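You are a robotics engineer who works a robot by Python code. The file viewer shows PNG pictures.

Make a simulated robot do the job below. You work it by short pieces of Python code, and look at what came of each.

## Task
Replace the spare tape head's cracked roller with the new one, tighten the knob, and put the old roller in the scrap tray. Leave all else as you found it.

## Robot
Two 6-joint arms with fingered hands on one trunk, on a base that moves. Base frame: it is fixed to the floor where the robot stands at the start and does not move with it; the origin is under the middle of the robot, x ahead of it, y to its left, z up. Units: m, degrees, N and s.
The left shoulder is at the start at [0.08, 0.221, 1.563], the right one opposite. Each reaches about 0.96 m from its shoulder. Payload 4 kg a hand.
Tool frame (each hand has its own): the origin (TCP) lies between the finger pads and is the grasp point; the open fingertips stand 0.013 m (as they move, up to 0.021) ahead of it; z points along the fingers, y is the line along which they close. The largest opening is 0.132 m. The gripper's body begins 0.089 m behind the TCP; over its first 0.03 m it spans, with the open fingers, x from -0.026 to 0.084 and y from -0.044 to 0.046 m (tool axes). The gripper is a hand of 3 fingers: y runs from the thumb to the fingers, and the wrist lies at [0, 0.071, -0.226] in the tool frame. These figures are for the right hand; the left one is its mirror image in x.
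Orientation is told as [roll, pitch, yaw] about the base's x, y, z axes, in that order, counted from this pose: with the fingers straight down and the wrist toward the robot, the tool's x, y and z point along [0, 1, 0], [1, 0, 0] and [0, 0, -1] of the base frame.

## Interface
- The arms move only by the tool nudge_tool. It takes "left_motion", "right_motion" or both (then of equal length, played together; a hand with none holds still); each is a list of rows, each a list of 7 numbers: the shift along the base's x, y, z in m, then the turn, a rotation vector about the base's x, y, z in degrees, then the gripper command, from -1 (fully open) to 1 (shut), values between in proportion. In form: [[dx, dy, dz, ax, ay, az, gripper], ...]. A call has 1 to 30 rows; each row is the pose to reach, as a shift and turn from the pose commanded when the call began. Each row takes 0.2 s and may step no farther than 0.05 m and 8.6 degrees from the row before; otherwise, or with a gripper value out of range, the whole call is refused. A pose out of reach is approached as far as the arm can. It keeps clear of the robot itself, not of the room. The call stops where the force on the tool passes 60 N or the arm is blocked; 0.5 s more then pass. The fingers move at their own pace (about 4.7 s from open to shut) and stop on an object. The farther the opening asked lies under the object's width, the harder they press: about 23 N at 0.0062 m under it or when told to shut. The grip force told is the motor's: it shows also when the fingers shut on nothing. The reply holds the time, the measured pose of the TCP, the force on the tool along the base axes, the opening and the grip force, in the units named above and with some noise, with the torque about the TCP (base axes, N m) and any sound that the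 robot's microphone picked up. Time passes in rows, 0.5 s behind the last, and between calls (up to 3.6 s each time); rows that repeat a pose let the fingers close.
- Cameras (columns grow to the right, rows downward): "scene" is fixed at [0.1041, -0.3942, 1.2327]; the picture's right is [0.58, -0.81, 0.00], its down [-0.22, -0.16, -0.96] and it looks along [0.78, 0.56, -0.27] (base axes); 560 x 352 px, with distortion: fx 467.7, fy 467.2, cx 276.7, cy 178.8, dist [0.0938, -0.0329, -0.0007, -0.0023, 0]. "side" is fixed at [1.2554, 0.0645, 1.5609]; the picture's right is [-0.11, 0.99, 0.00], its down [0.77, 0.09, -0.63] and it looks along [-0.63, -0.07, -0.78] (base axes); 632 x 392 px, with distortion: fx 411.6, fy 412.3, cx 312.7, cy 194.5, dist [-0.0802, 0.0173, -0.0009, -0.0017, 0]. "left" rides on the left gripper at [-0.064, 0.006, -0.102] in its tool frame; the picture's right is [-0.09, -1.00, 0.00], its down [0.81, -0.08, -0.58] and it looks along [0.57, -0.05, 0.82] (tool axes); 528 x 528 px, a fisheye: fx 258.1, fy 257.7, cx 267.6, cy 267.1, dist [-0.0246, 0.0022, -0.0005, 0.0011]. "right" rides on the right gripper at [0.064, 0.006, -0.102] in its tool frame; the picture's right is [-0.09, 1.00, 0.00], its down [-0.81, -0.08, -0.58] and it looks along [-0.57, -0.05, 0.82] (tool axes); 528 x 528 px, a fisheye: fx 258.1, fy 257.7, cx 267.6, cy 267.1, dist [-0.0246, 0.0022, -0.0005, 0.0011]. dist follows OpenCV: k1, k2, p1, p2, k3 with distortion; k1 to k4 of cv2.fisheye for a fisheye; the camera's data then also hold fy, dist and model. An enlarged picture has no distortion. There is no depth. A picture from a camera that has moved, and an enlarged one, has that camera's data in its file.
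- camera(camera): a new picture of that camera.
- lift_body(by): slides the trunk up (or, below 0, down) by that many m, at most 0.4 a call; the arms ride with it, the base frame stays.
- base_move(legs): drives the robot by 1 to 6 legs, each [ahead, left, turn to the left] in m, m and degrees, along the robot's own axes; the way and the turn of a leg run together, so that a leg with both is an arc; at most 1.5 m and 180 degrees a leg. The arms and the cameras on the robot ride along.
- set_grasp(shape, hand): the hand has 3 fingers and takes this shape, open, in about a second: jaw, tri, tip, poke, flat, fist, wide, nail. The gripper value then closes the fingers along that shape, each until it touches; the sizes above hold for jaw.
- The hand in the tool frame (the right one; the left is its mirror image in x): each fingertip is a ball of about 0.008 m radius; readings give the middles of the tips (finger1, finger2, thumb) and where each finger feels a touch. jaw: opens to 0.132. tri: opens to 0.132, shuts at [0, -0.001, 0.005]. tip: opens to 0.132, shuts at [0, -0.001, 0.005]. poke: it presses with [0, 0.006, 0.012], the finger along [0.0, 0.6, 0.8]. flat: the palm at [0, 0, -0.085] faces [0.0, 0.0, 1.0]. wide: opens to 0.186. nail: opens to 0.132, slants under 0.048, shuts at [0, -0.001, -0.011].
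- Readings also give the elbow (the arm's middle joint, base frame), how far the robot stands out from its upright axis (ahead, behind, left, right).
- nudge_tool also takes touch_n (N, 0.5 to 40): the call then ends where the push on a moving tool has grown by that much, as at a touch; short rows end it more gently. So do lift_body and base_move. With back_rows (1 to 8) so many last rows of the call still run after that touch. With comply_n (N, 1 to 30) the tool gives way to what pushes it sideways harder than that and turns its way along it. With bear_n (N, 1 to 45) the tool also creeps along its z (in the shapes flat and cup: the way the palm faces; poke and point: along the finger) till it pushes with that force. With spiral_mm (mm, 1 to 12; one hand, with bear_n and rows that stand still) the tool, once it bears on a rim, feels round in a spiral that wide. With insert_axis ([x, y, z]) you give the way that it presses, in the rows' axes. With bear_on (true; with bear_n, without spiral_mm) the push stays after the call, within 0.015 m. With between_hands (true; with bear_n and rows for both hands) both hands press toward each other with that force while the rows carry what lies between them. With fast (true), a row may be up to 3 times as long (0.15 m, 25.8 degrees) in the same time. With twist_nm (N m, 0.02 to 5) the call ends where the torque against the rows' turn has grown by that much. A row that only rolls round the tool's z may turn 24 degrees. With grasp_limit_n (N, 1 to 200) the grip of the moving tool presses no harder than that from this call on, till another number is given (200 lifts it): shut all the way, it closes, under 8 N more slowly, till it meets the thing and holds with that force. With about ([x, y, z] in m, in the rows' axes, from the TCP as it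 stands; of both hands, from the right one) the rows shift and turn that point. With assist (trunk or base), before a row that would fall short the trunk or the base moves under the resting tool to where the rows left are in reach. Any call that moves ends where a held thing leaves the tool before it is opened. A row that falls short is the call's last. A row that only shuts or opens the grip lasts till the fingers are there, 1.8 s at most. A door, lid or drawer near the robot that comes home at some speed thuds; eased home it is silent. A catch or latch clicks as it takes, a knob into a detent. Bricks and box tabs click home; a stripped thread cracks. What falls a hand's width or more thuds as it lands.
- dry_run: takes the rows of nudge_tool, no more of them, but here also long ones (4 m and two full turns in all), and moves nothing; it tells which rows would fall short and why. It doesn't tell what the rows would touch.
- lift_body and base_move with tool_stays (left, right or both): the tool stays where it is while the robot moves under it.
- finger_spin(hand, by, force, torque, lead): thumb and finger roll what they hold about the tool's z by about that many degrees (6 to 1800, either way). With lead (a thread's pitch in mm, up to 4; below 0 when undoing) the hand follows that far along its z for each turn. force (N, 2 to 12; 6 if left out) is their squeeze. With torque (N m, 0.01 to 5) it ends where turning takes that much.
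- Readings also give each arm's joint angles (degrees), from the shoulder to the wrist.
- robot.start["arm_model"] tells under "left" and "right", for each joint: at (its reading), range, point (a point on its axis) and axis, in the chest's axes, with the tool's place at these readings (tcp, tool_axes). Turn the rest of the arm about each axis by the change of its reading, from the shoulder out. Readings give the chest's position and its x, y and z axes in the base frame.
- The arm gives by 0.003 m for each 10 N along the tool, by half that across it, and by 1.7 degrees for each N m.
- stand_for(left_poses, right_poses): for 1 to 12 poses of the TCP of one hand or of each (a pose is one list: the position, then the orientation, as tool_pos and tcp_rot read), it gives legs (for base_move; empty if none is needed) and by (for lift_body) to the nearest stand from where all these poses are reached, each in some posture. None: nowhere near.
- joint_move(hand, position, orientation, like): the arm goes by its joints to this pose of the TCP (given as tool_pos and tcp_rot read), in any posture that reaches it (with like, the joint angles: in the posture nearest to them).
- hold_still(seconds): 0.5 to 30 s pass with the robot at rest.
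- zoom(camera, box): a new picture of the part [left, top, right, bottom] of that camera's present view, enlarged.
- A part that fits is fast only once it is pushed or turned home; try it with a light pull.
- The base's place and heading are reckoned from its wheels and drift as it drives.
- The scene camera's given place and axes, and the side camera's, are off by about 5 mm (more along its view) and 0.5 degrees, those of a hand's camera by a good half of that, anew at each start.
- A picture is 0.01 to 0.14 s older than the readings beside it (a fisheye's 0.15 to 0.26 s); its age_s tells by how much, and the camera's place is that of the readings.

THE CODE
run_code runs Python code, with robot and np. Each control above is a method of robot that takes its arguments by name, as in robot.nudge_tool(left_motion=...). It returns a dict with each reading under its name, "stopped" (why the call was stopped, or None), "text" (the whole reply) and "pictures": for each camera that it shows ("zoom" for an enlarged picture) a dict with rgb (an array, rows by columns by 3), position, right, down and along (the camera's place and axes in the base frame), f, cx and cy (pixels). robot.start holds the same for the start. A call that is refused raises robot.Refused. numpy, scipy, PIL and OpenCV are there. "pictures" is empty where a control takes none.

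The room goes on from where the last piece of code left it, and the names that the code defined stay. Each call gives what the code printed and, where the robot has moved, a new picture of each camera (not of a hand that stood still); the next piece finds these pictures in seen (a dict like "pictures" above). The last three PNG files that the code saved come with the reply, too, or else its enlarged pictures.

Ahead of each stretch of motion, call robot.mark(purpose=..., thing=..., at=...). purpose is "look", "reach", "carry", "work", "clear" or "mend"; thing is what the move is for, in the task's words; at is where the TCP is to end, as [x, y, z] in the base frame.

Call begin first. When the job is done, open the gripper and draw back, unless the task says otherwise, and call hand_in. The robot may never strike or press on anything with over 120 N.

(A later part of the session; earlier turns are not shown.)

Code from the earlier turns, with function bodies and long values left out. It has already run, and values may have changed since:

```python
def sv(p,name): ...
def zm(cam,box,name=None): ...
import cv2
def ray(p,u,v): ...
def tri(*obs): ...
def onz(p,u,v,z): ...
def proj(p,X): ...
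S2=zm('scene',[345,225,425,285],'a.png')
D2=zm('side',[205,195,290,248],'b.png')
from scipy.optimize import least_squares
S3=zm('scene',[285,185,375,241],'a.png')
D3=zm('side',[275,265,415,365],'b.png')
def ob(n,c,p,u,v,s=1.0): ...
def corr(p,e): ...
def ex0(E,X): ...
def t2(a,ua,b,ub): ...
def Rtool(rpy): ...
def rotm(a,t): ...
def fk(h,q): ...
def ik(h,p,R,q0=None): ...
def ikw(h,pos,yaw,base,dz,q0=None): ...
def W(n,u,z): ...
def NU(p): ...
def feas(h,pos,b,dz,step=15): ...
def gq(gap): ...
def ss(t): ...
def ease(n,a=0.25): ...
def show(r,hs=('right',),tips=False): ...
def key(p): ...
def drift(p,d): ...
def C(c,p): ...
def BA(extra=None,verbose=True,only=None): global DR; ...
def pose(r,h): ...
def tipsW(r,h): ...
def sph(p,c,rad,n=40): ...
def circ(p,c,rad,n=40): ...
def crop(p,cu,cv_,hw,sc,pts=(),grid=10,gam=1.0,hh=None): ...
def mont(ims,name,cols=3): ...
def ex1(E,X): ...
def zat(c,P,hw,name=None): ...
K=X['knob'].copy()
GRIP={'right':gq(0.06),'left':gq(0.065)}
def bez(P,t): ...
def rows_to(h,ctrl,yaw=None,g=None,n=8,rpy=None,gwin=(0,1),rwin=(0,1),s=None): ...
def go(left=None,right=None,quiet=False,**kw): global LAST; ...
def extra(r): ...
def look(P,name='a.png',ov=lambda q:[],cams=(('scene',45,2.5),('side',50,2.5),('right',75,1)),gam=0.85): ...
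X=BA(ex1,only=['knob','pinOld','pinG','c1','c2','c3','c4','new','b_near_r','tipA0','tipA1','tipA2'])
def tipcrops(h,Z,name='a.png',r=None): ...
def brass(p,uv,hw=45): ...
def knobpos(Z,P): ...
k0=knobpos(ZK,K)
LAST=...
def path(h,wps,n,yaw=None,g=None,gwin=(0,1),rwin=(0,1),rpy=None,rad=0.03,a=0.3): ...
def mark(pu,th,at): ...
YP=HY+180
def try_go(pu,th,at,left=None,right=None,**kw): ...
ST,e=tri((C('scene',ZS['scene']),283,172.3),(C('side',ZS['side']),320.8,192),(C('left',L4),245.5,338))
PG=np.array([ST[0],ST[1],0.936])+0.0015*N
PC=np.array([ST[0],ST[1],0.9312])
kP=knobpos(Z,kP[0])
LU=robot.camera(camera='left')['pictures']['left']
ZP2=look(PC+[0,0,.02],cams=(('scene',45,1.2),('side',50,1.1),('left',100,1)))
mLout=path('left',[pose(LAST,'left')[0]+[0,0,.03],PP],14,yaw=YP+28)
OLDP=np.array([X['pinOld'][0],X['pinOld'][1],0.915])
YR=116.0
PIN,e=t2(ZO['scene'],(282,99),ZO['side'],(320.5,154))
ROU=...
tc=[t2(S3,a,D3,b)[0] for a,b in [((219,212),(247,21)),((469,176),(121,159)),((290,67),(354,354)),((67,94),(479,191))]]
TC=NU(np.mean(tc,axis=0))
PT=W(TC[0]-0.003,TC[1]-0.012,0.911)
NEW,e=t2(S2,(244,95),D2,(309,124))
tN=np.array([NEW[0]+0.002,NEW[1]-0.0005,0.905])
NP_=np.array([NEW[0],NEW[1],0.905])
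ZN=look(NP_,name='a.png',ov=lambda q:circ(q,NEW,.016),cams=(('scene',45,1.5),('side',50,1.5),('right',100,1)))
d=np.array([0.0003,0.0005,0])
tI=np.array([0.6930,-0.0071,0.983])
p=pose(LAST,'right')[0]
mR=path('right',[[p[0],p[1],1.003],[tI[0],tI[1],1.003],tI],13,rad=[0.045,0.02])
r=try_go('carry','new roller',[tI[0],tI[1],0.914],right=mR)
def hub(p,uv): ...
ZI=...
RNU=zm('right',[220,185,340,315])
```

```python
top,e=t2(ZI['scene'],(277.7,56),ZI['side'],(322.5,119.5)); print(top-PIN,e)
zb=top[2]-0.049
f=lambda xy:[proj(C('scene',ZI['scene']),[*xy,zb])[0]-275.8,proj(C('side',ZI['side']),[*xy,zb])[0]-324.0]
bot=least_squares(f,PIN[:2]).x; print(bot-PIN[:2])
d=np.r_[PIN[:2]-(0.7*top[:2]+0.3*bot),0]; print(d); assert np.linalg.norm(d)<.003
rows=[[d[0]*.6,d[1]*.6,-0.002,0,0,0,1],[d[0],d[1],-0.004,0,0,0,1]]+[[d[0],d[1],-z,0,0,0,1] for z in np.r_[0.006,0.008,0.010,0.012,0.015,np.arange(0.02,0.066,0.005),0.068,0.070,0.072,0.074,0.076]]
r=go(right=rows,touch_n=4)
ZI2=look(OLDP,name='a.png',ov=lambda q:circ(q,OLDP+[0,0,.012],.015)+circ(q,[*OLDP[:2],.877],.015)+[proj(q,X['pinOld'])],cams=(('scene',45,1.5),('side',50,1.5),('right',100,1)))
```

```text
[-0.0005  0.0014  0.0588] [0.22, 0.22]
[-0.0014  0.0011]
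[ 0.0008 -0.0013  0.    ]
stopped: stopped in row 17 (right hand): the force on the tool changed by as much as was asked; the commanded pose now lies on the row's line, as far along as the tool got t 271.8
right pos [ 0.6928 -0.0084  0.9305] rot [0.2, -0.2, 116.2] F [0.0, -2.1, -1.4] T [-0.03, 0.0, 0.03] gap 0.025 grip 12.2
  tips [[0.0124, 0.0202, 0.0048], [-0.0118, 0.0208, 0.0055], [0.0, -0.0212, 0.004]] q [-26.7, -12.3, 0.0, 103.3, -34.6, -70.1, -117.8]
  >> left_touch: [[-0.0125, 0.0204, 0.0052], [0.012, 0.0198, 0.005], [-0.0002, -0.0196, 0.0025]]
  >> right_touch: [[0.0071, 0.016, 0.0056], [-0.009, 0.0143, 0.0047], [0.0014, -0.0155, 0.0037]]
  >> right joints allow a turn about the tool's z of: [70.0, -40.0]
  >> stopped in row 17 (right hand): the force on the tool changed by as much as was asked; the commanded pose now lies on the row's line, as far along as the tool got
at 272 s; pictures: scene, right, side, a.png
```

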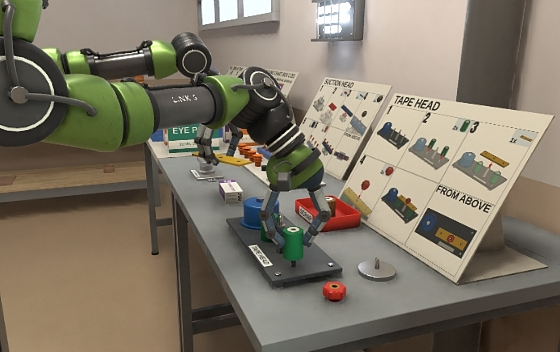

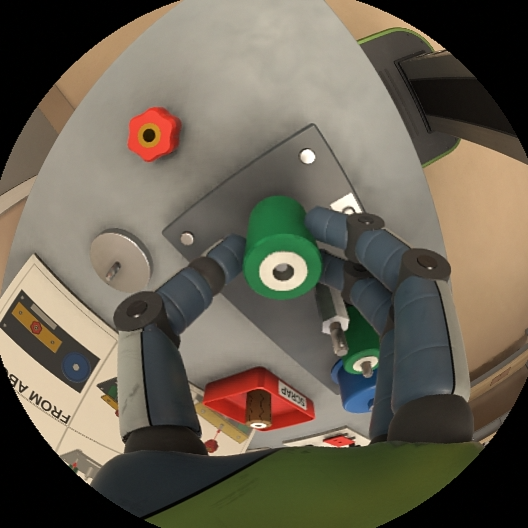

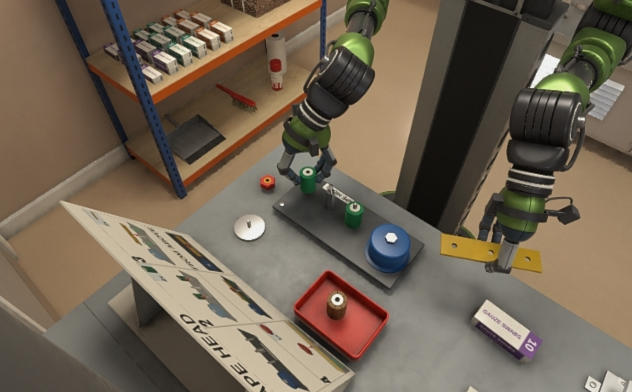

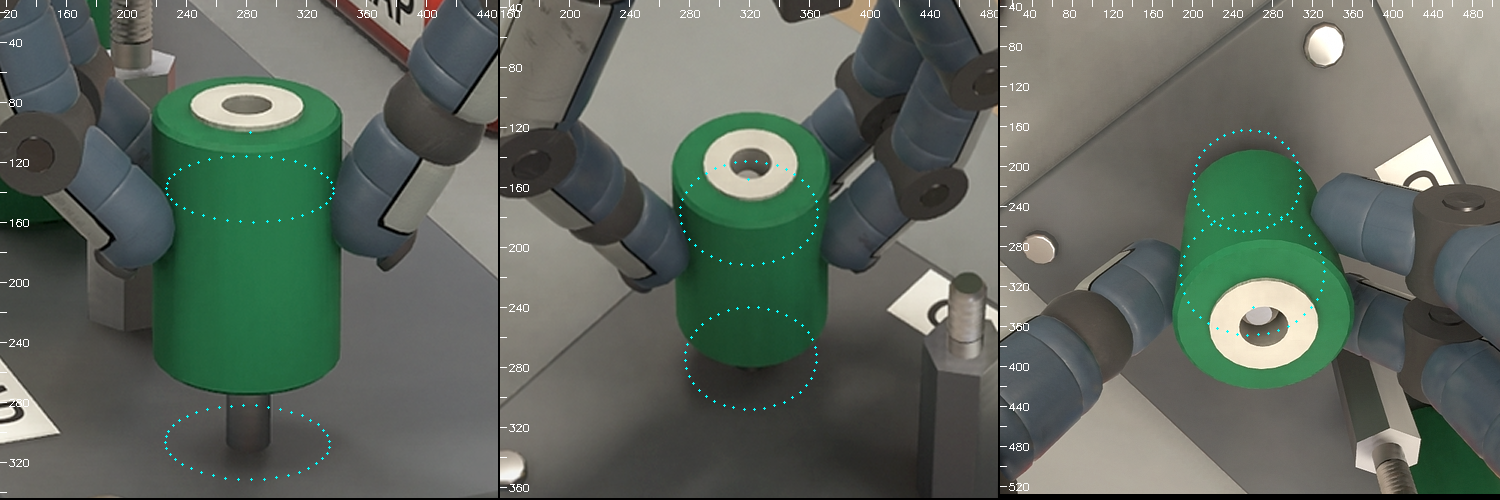

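```python
d=np.array([0.0003,-0.0007])
rows=[[d[0],d[1],-z,0,0,0,1] for z in (0.002,0.006,0.010,0.013,0.015,0.017,0.019,0.021,0.023)]
r=go(right=rows,touch_n=5)
ZI2=look(OLDP,name='a.png',ov=lambda q:circ(q,OLDP+[0,0,.012],.015)+circ(q,[*OLDP[:2],.877],.015)+[proj(q,X['pinOld'])],cams=(('scene',45,1.5),('side',50,1.5),('right',100,1)))
```

```text
stopped: stopped in row 9 (right hand): the force on the tool changed by as much as was asked; the commanded pose now lies on the row's line, as far along as the tool got t 274.1
right pos [ 0.6923 -0.0082  0.9141] rot [0.1, -0.2, 116.2] F [-1.0, 0.4, 1.7] T [0.02, 0.01, 0.01] gap 0.0262 grip 11.8
  tips [[0.0118, 0.0207, 0.0043], [-0.0116, 0.0208, 0.005], [0.0, -0.0212, 0.004]] q [-26.5, -12.0, 0.0, 100.3, -35.2, -67.7, -116.2]
  >> left_touch: [[-0.0116, 0.0202, 0.0047], [0.0114, 0.0197, 0.0052], [0.0003, -0.02, 0.0034]]
  >> right_touch: [[0.0077, 0.0157, 0.0049], [-0.0087, 0.0162, 0.0053], [0.0009, -0.015, 0.0034]]
  >> right joints allow a turn about the tool's z of: [80.0, -40.0]
  >> stopped in row 9 (right hand): the force on the tool changed by as much as was asked; the commanded pose now lies on the row's line, as far along as the tool got
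at 274 s; pictures: scene, right, side, a.png
```

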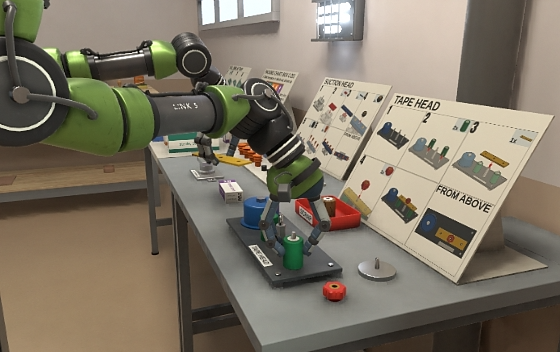

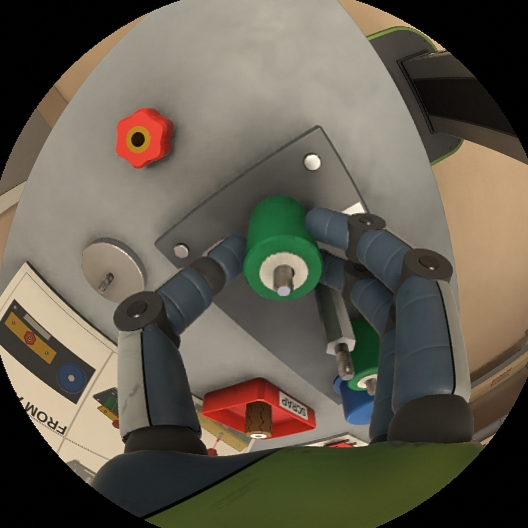

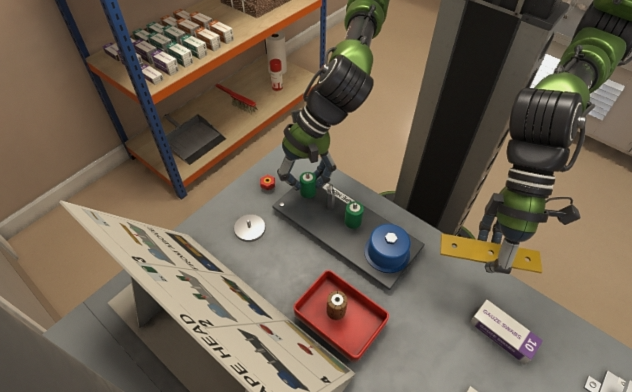

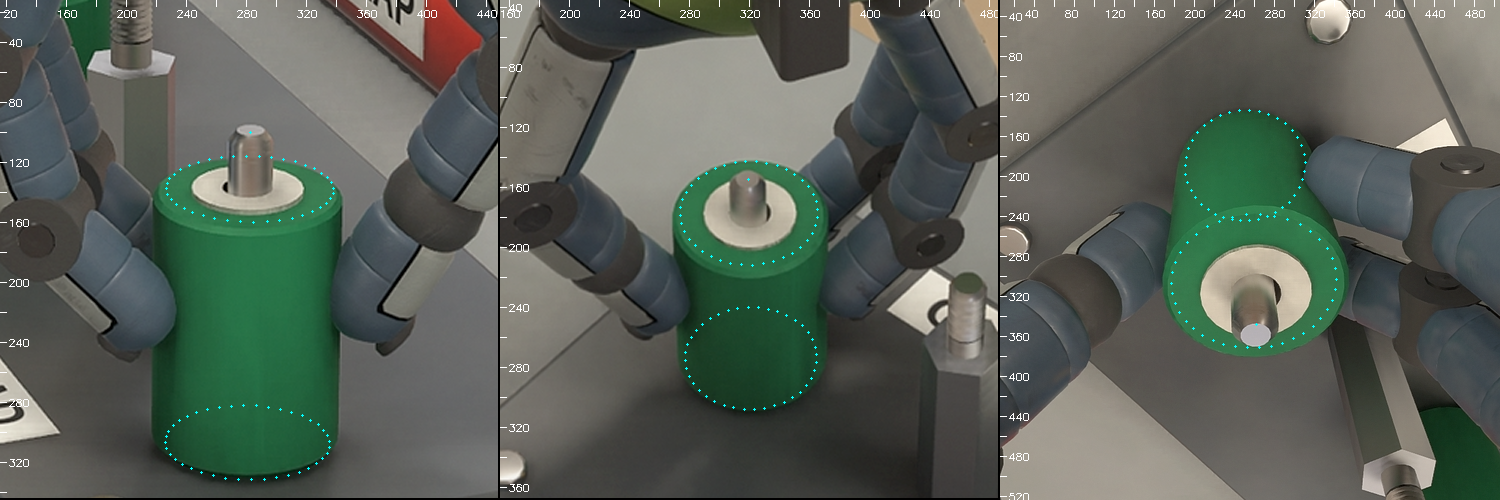

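```python
mark('clear','new roller',W(0.04,-0.185,0.975))
r=go(right=[[0,0,0,0,0,0,gq(0.047)]],quiet=True); show(r)
mR=path('right',[pose(LAST,'right')[0]+[0,0,.065],W(0.04,-0.185,0.975)],11,yaw=118,rad=0.03); mR+=[mR[-1]]*4
pL=pose(LAST,'left')[0]; end=pL-np.array(mLout[-1][:3])
mL=path('left',[end+[0,0,.03],end],15)
for row,t in zip(mL,ease(15,0.3)): row[3:6]=list(-np.array(mLout[-1][3:6])*min(1,t/0.9))
r=try_go('carry','plate',PG,left=mL,right=mR)
ZP3=look(PC+[0,0,.02],cams=(('scene',45,1.2),('side',50,1.1),('left',100,1)))
LU2=robot.camera(camera='left')['pictures']['left']
mont([ZP2[c]['rgb']//2+ZP3[c]['rgb']//2 for c in('scene','side')]+[LU['rgb']//2+LU2['rgb']//2],'b.png')
HO=[PIN,ST,X['pinG']]
ims=[]
for c in('scene','side'):
    q=C(c,ZP3[c])
    for h in HO:
        P=[h[0],h[1],0.9595]; uv=proj(q,P); ims.append(crop(ZP3[c],*uv,30,6,circ(q,P,.0045,16)+[uv])); print(c,uv)
mont(ims,'c.png')
```

```text
stopped: None t 275.3
right pos [ 0.693  -0.0089  0.913 ] rot [0.1, -0.2, 116.2] F [0.2, 0.5, 0.2] T [0.0, -0.01, -0.01] gap 0.0468 grip 0.1
stopped: None t 279.3
left pos [0.7271 0.0413 0.9638] rot [-0.1, 0.0, 145.9] F [-0.7, 0.9, -1.1] T [-0.02, 0.01, -0.03] gap 0.0371 grip 12.1
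  tips [[-0.0123, 0.0264, 0.0052], [0.0116, 0.0261, 0.005], [0.0006, -0.0262, 0.0032]] q [-47.5, 0.0, 0.0, 96.5, -30.5, -69.9, -128.7]
right pos [ 0.6533 -0.1321  0.9742] rot [-0.1, 0.1, 117.7] F [-0.7, 0.6, -0.3] T [-0.02, -0.02, -0.02] gap 0.0467 grip 0.1
  tips [[0.0117, 0.0309, 0.0049], [-0.0126, 0.0306, 0.0055], [-0.0006, -0.0318, 0.0043]] q [-1.3, -12.1, 0.0, 110.5, -20.5, -63.7, -147.2]
  >> left_touch: [[-0.012, 0.0194, 0.0059], [0.0122, 0.0195, 0.0052], [-0.0003, -0.0204, 0.0027]]
  >> left joints allow a turn about the tool's z of: [30.0, -70.0]
  >> right joints allow a turn about the tool's z of: [80.0, -10.0]
scene [362.1403 220.2371]
scene [283.233  150.1824]
scene [213.3806  87.9274]
side [174.821   90.1439]
side [321.744  181.8986]
side [479.9476 280.948 ]
at 279 s; pictures: scene, right, left, side, a.png, b.png, c.png
```

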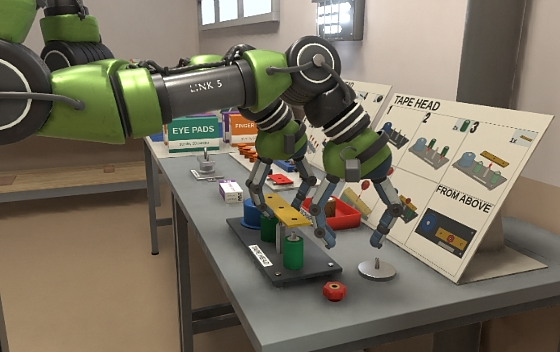

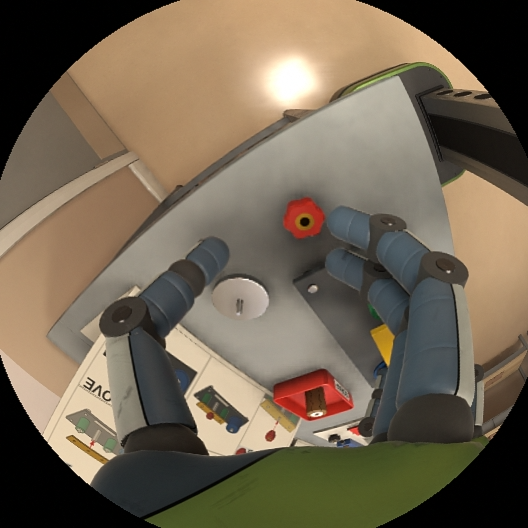

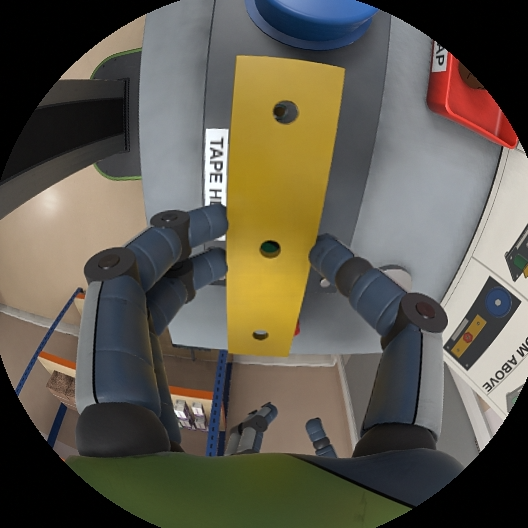

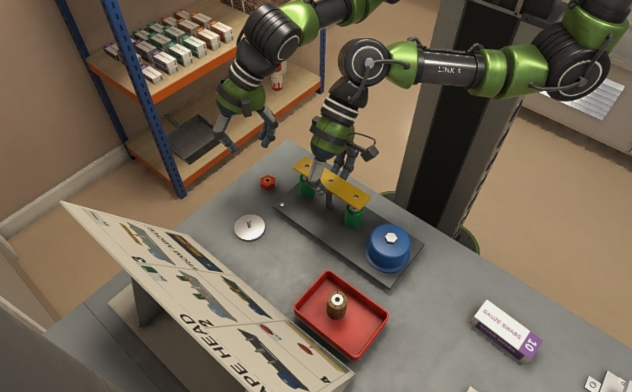

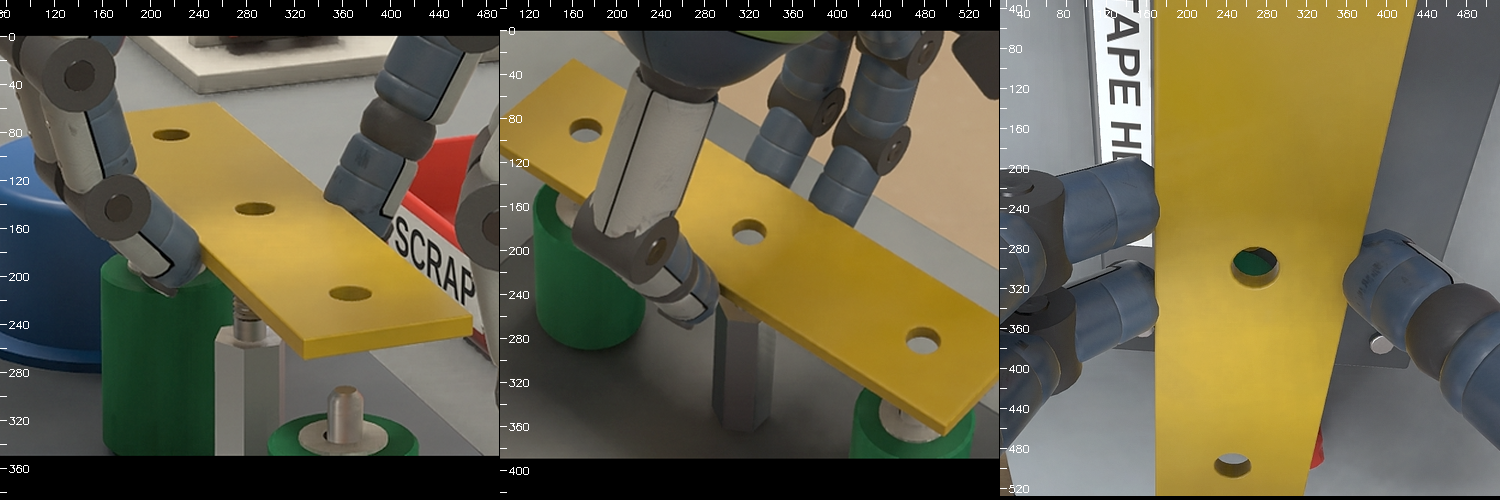

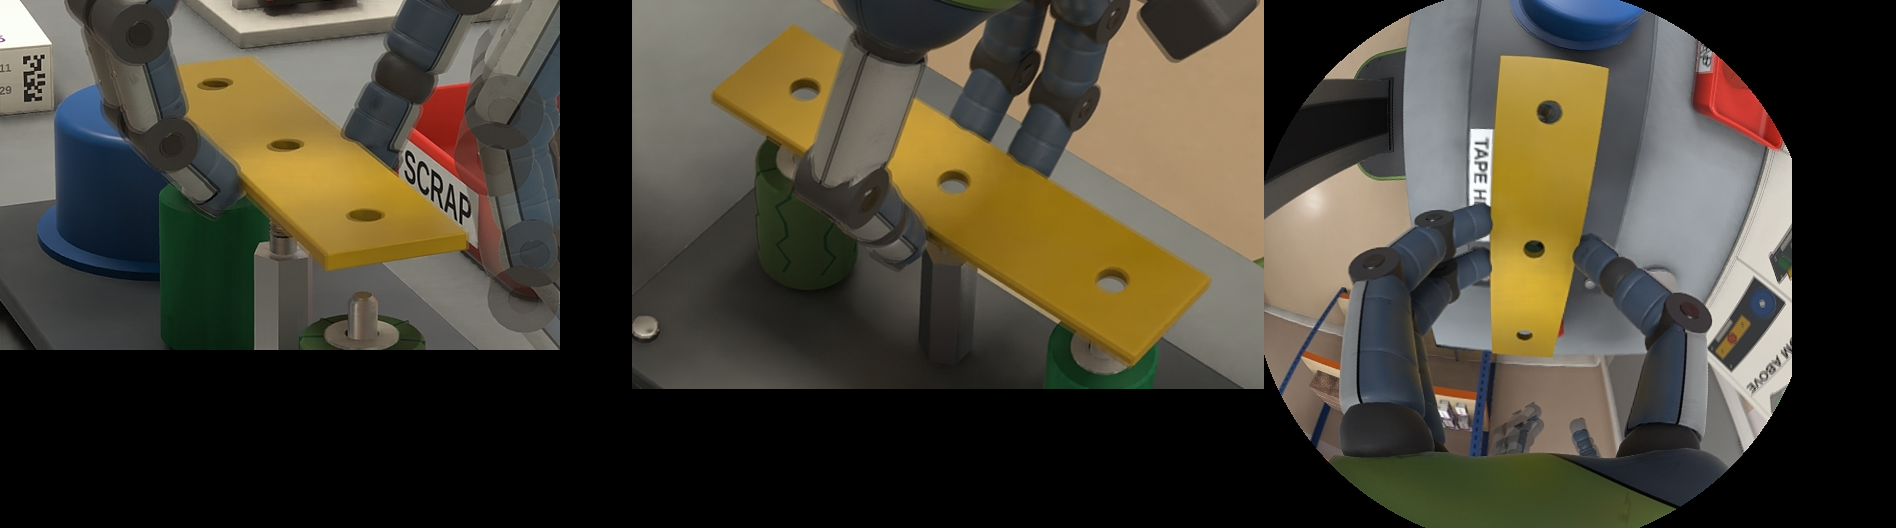

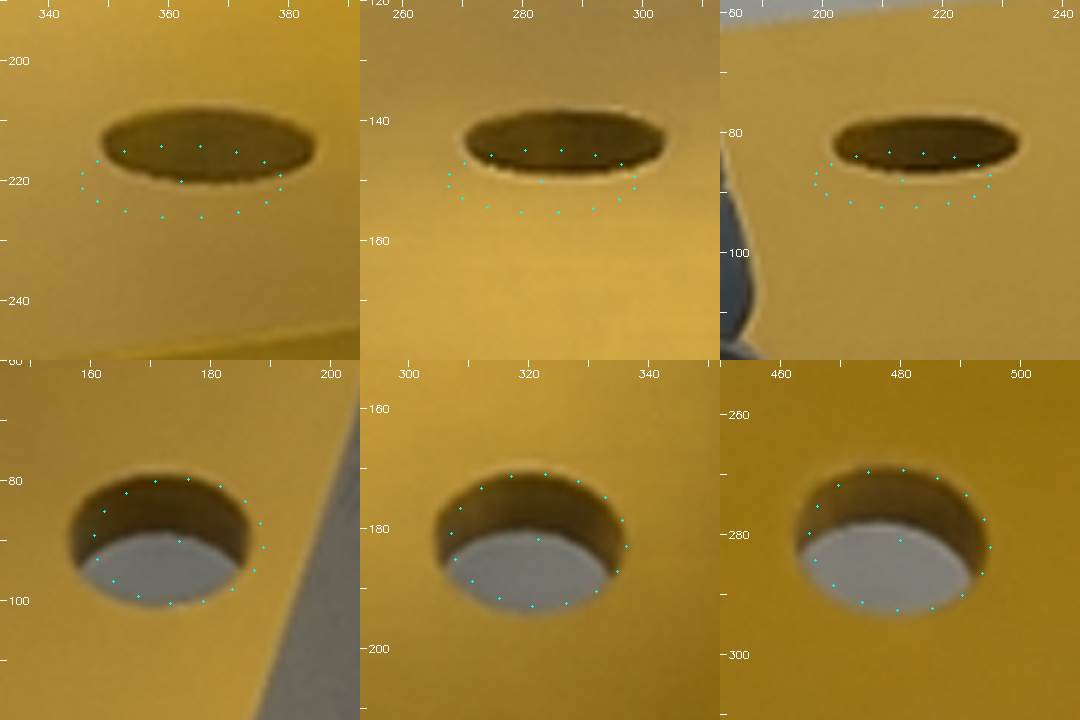

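```python
offs=[]
for h,a,b in zip(HO,[(366.6,214),(287,143.7),(217.2,82)],[(171.5,90),(320,182.4),(478.4,281)]):
    t,e=t2(ZP3['scene'],a,ZP3['side'],b); offs.append(t-h); print(t,t-h,e)
d=-np.mean(offs,axis=0)[:2]; print(d); assert np.linalg.norm(d)<.003
rows=[[d[0],d[1],-z,0,0,0,1] for z in np.r_[0.002,0.004,np.arange(0.006,0.0345,0.002)]]
r=go(left=rows,touch_n=4)
ZP4=look(PC,ov=lambda q:[proj(q,X[k]) for k in('c1','c2','c3','c4','pinG','pinOld')],cams=(('scene',45,1.5),('side',50,1.2),('left',100,1)))
```

```text
[ 0.6926 -0.0074  0.961 ] [ 0.0013 -0.0008  0.0229] [0.17, 0.17]
[0.7266 0.0422 0.9611] [ 0.0015 -0.0004  0.0119] [0.11, 0.11]
[0.7607 0.0919 0.9611] [ 0.0013 -0.0005  0.0234] [0.04, 0.04]
[-0.0014  0.0005]
stopped: stopped in row 16 (left hand): the force on the tool changed by as much as was asked; the commanded pose now lies on the row's line, as far along as the tool got t 283.1
left pos [0.7259 0.0414 0.9364] rot [-0.1, -0.1, 145.9] F [0.3, 0.2, 1.2] T [0.04, 0.01, 0.03] gap 0.0369 grip 12.4
  tips [[-0.0123, 0.0264, 0.0052], [0.0116, 0.0261, 0.005], [-0.0001, -0.0266, 0.0036]] q [-47.9, 0.0, 0.0, 92.0, -31.6, -66.2, -125.8]
  >> left_touch: [[-0.012, 0.0205, 0.0049], [0.012, 0.0194, 0.0047], [0.0001, -0.0197, 0.0046]]
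  >> left joints allow a turn about the tool's z of: [30.0, -80.0]
  >> stopped in row 16 (left hand): the force on the tool changed by as much as was asked; the commanded pose now lies on the row's line, as far along as the tool got
at 283 s; pictures: scene, left, side, a.png
```

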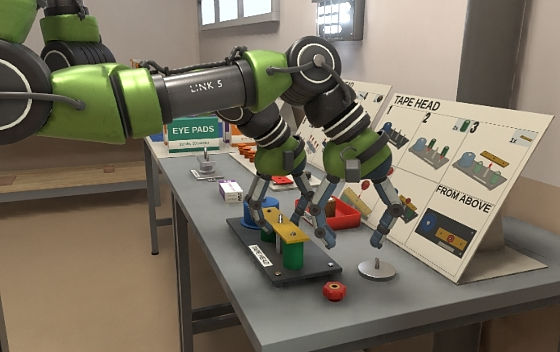

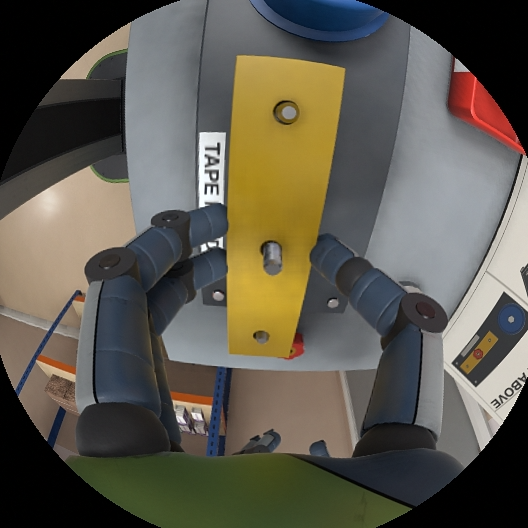

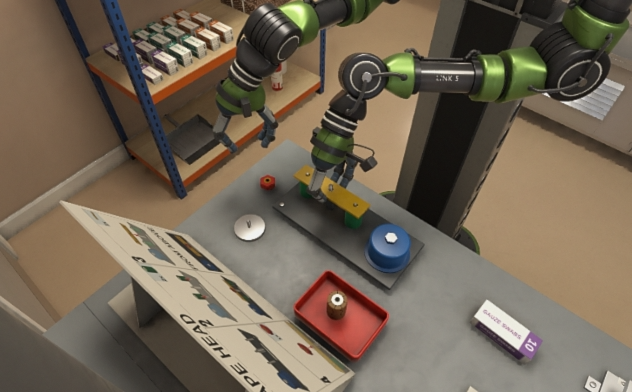

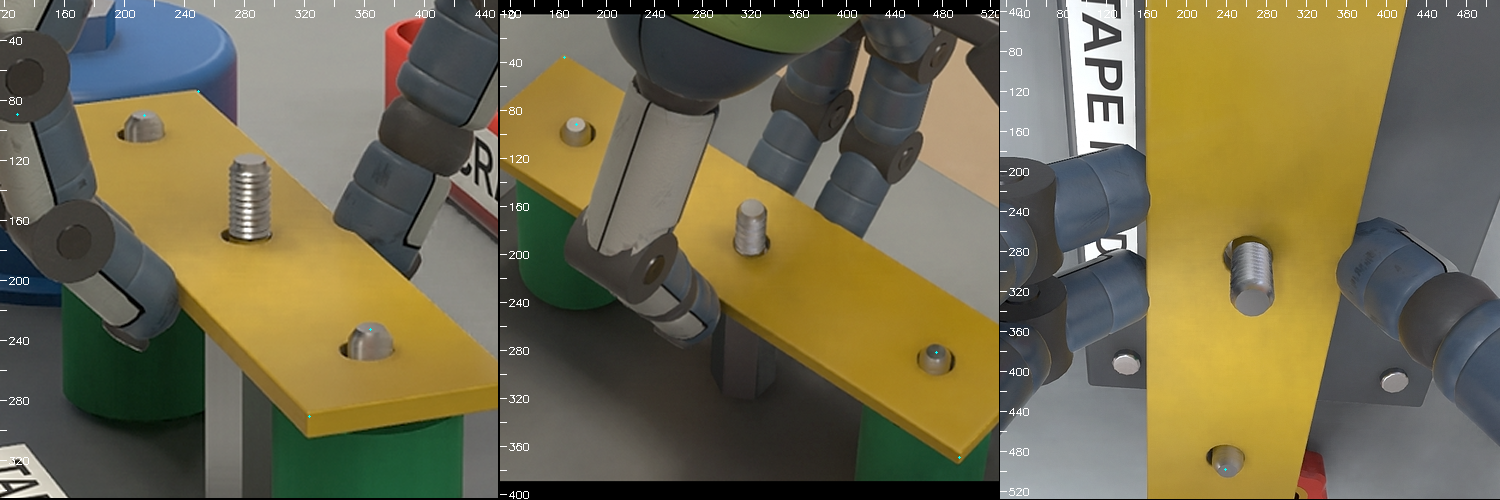

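```python
Z=look(kP[0],name='b.png',cams=(('scene',45,2.5),('side',50,2.5))); kP=knobpos(Z,kP[0]); print(kP)
PLp=W(0.0,0.29,1.01)
mark('clear','plate',PLp)
r=go(left=[[0,0,0,0,0,0,gq(0.056)]],quiet=True); show(r,('left',))
mL=path('left',[pose(LAST,'left')[0]+[0,0,.065],PLp],14,yaw=YP+24,g=gq(0.08),gwin=(0.15,1),rwin=(0.15,1),rad=0.04)
tG=np.array([kP[0][0]+0.0027,kP[0][1]+0.0003,0.8775])
mR=[[0,0,0,0,0,0,GRIP['right']]]*4+path('right',[tG+[0,0,.06],tG],10,yaw=122,g=gq(0.047),rad=0.035)
r=try_go('reach','knob',tG,left=mL,right=mR)
ZG=look(kP[0],cams=(('scene',45,1.5),('side',50,1.5),('right',100,1)))
tipcrops('right',{k:ZG[k] for k in('scene','side')},'c.png')
RG=zm('right',[220,185,340,315]); print(brass(RG,(264,300)))
```

```text
(array([ 0.667 , -0.0986,  0.8792]), [0.12, 0.12])
stopped: None t 284.2
left pos [0.7257 0.0414 0.9364] rot [-0.1, 0.0, 145.9] F [0.3, -0.5, -1.1] T [-0.02, -0.02, 0.02] gap 0.0553 grip 0.0
stopped: None t 287.6
left pos [0.8888 0.2834 1.0108] rot [0.1, 0.1, 169.3] F [0.0, 0.0, 0.0] T [-0.02, -0.01, 0.01] gap 0.0774 grip 0.0
  tips [[-0.0118, 0.0484, 0.0047], [0.012, 0.0482, 0.005], [-0.0005, -0.0485, 0.0046]] q [-4.1, -18.2, 0.0, 121.5, -18.7, -67.6, -150.9]
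right pos [ 0.67   -0.0981  0.8783] rot [0.1, 0.2, 121.9] F [0.5, -0.1, -0.7] T [0.02, -0.02, 0.02] gap 0.0467 grip 0.1
  tips [[0.0117, 0.0309, 0.0049], [-0.0126, 0.0306, 0.0055], [-0.0006, -0.0318, 0.0043]] q [-7.9, -11.1, 0.0, 93.4, -26.6, -49.9, -136.9]
  >> left joints allow a turn about the tool's z of: [10.0, -70.0]
  >> right joints allow a turn about the tool's z of: [120.0, -20.0]
scene [162.9 215.9]; scene [162.2 170.1]; scene [414.2 195.6]; side [389.2 161.8]; side [415.8 209.7]; side [236.8 243.6]; ((262.0207214355469, 289.2296447753906), (115.54940032958984, 136.61659240722656), 85.52180480957031)
at 288 s; pictures: scene, right, left, side, b.png, a.png, c.png
```

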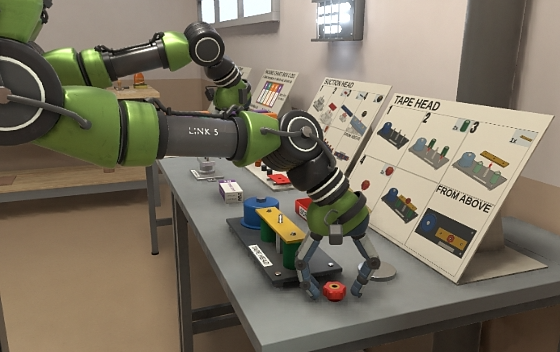

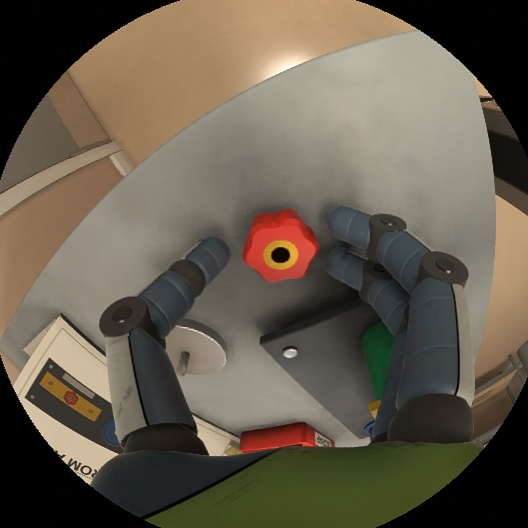

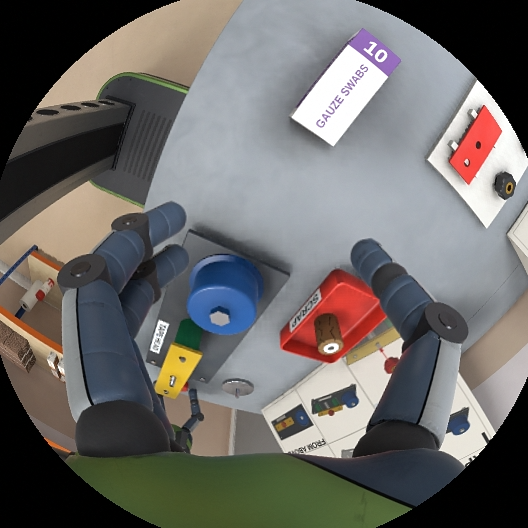

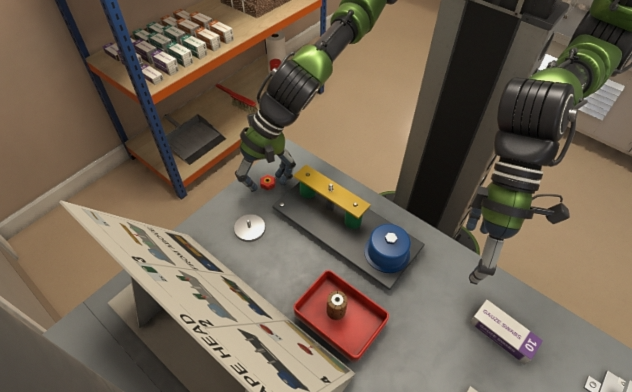

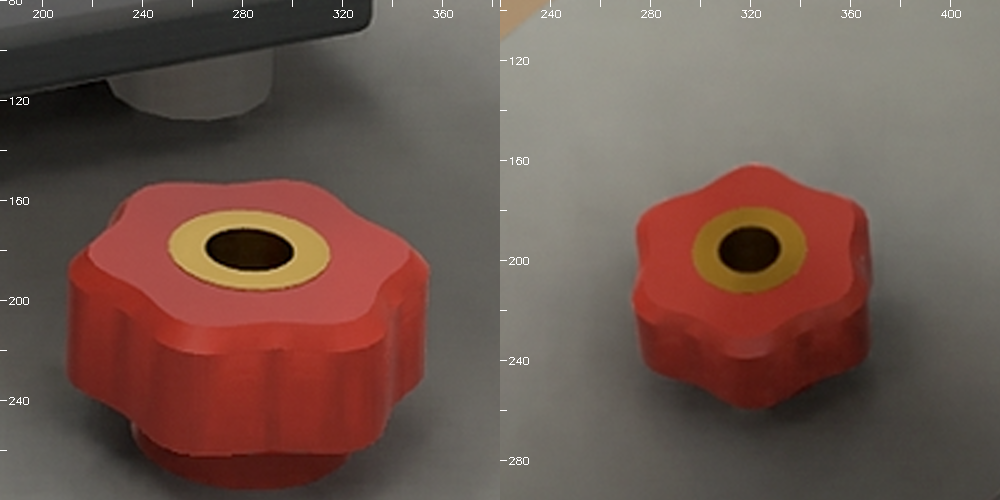

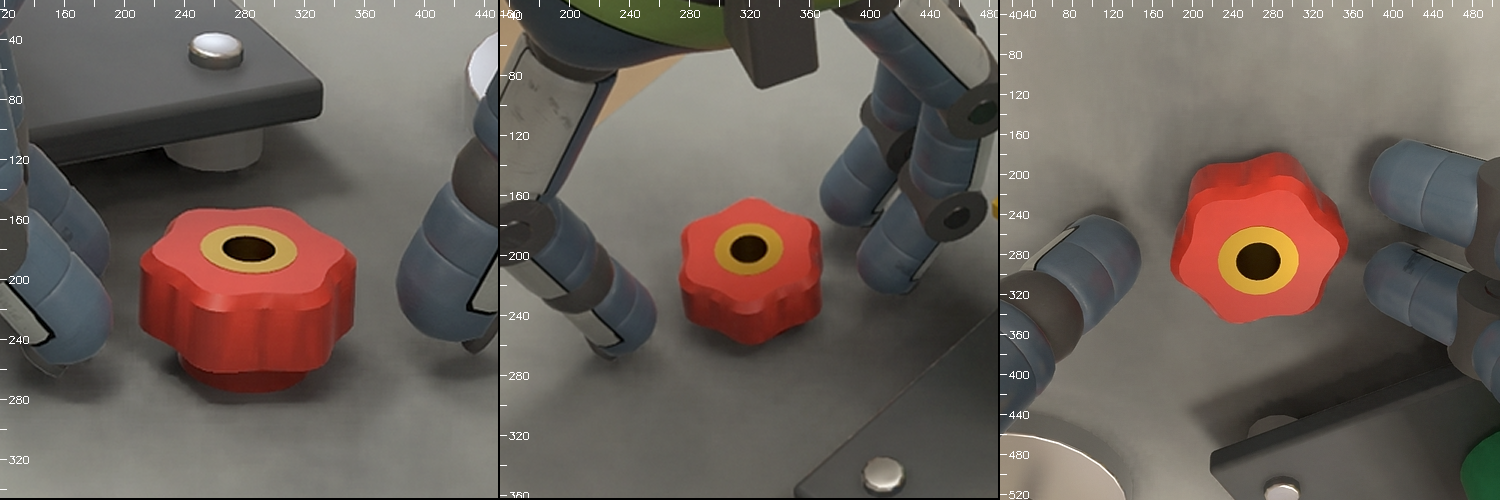

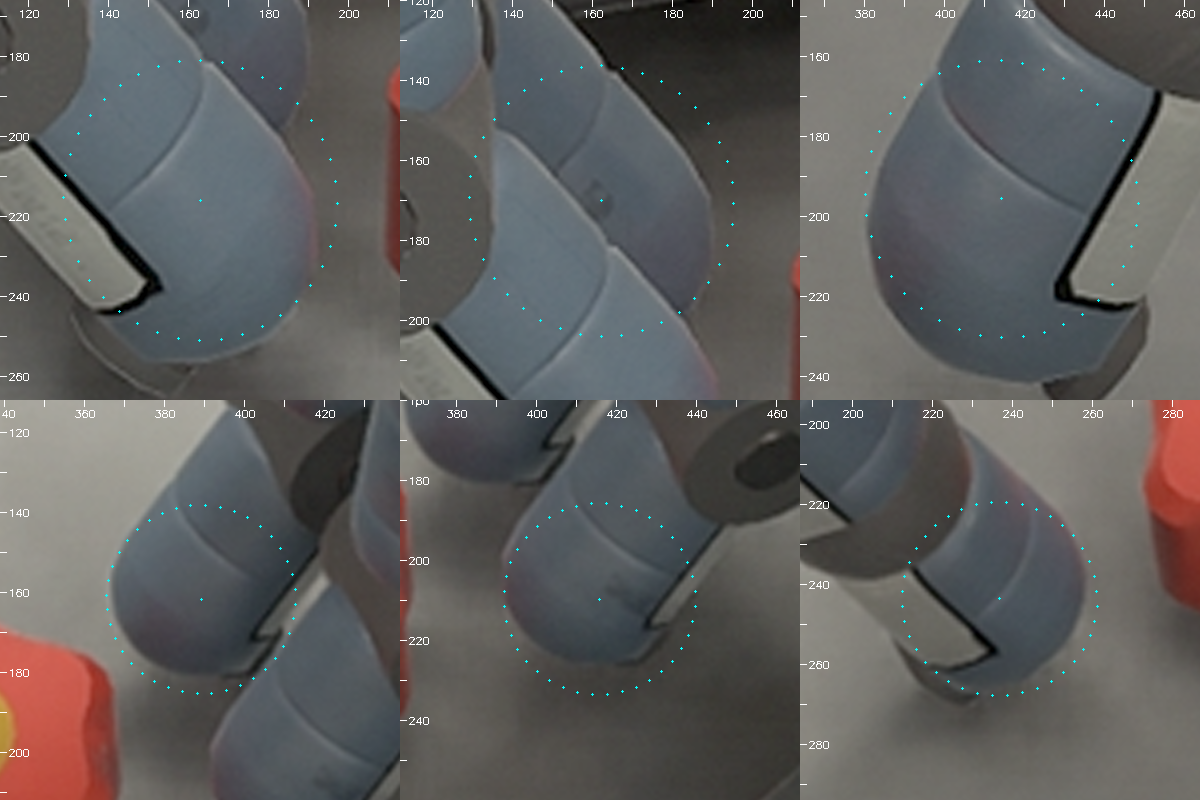

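```python
r=go(right=[[0,0,0,0,0,0,1]]*3,grasp_limit_n=9)
assert r['right_grip_force']>5
tS=np.array([ST[0]+0.0016,ST[1]-0.0004,0.974])
p=pose(LAST,'right')[0]
mR=path('right',[[p[0],p[1],0.992],[tS[0],tS[1],0.992],tS],16,rad=[0.05,0.018],yaw=143,rwin=(0.4,0.95))
r=try_go('carry','knob',tS-[0,0,.016],right=mR)
KT=ST+[0,0,.026]
ZH=look(ST+[0,0,.012],ov=lambda q:circ(q,KT,.004,16)+circ(q,KT-[0,0,.0206],.011),cams=(('scene',45,2.5),('side',50,2.5),('right',75,1)))
kH=knobpos(ZH,KT); print(kH,kH[0]-k0[0])
RG=zm('right',[220,185,340,315]); print(brass(RG,(264,300)))
```

```text
stopped: None t 289.4
right pos [ 0.6697 -0.098   0.8784] rot [0.1, 0.2, 121.9] F [0.1, -0.7, -0.6] T [-0.01, 0.0, -0.06] gap 0.026 grip 6.3
  tips [[0.0127, 0.0218, 0.0053], [-0.0115, 0.021, 0.0046], [-0.0004, -0.0201, 0.0039]] q [-7.9, -11.2, 0.0, 93.5, -26.5, -49.9, -136.9]
  >> left_mean force: [0.1, -0.2, 0.12]
  >> right_mean force: [0.1, -0.15, -0.11]
  >> right_touch: [[0.0111, 0.0159, 0.0049], [-0.0069, 0.0166, 0.0048], [0.0011, -0.0142, 0.0043]]
  >> right joints allow a turn about the tool's z of: [120.0, -20.0]
stopped: None t 293.0
right pos [0.7246 0.0412 0.9746] rot [0.0, -0.2, 143.1] F [0.3, -0.1, 0.1] T [0.0, 0.0, 0.0] gap 0.0268 grip 9.3
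  tips [[0.0127, 0.0218, 0.0053], [-0.0122, 0.0195, 0.0052], [-0.0002, -0.0202, 0.0031]] q [-32.1, -11.6, 0.0, 110.0, -23.6, -65.9, -141.9]
  >> right_touch: [[0.0107, 0.0157, 0.0044], [-0.0073, 0.0165, 0.0047], [0.0012, -0.0143, 0.004]]
  >> right joints allow a turn about the tool's z of: [80.0, -20.0]
(array([0.7235, 0.0413, 0.9758]), [0.04, 0.04]) [-0.0019 -0.0014  0.0218]
((270.0657958984375, 284.9493408203125), (116.49777221679688, 137.64889526367188), 81.16446685791016)
at 293 s; pictures: scene, right, side, a.png
```

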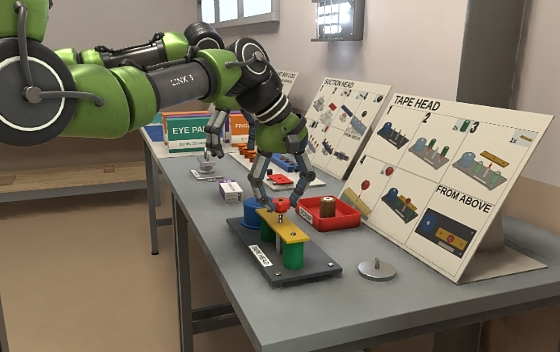

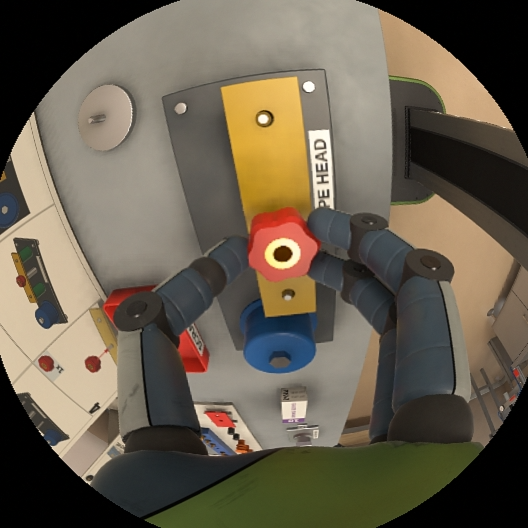

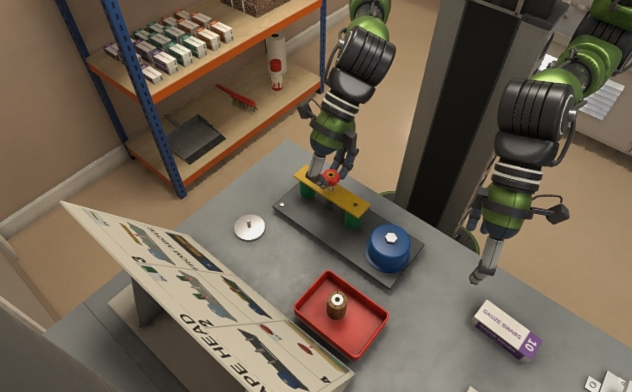

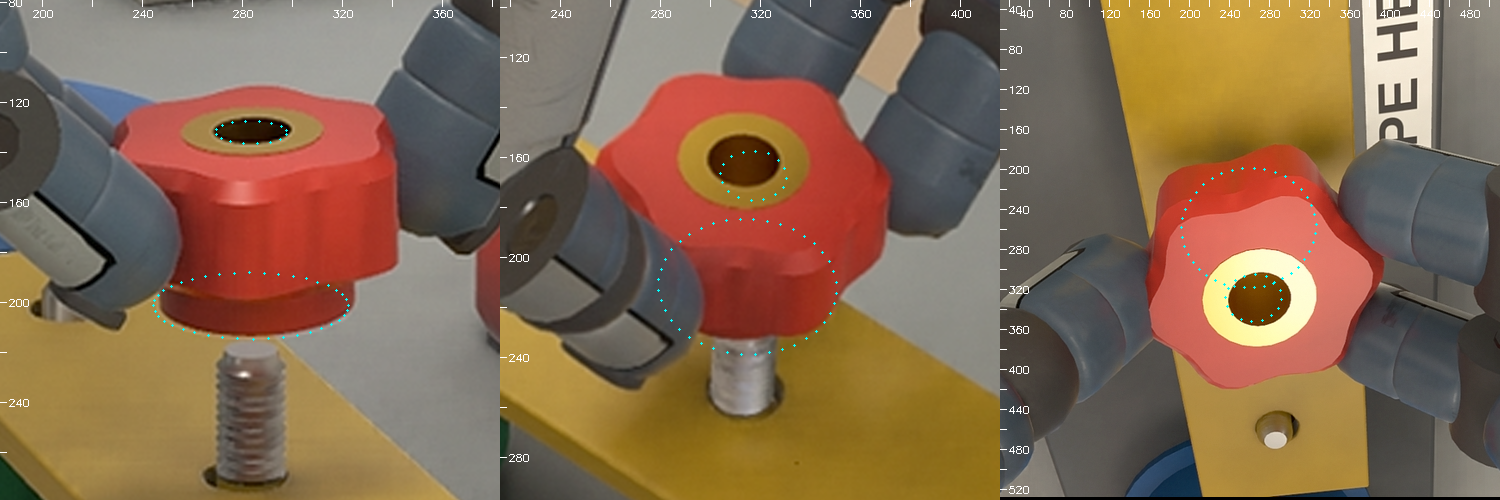

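```python
d=np.array([0.0017,0.0015])
r=go(right=[[d[0]*.6,d[1]*.6,-0.002,0,0,0,1],[d[0],d[1],-0.004,0,0,0,1]],quiet=True)
ZH=look(ST+[0,0,.012],name='b.png',cams=(('scene',45,2.5),('side',50,2.5)))
kH=knobpos(ZH,KT); print(kH,kH[0]-k0[0])
d=(k0[0]-kH[0])[:2]+[-0.0002,0.0002]; assert np.linalg.norm(d)<.002
if np.linalg.norm(d)<.0004: d=d*0
r=go(right=[[d[0],d[1],-z,0,0,0,1] for z in np.arange(0.001,0.0191,0.0015)],touch_n=3)
ZH=look(K+[0,0,.002],ov=lambda q:circ(q,K,.004,16),cams=(('scene',45,2.5),('side',50,2.5),('right',75,1)))
kH=knobpos(ZH,K+[0,0,.005]); print(kH,kH[0]-k0[0])
```

```text
(array([0.7248, 0.0425, 0.9713]), [0.04, 0.04]) [-0.0006 -0.0002  0.0173]
stopped: stopped in row 11 (right hand): the force on the tool changed by as much as was asked; the commanded pose now lies on the row's line, as far along as the tool got t 296.4
right pos [0.7292 0.044  0.9573] rot [0.0, -0.3, 143.1] F [-1.1, -0.6, -0.5] T [0.02, 0.02, -0.01] gap 0.0271 grip 9.2
  tips [[0.0123, 0.0203, 0.0044], [-0.0116, 0.0189, 0.0041], [0.0004, -0.0201, 0.004]] q [-32.5, -11.3, 0.0, 107.0, -24.3, -63.7, -140.2]
  >> right_touch: [[0.011, 0.0158, 0.0037], [-0.0071, 0.0164, 0.0034], [0.0007, -0.0142, 0.0041]]
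  >> right joints allow a turn about the tool's z of: [80.0, -20.0]
  >> stopped in row 11 (right hand): the force on the tool changed by as much as was asked; the commanded pose now lies on the row's line, as far along as the tool got
(array([0.7254, 0.0427, 0.9591]), [0.04, 0.04]) [-0.      0.      0.0051]
at 296 s; pictures: scene, right, side, b.png, a.png
```

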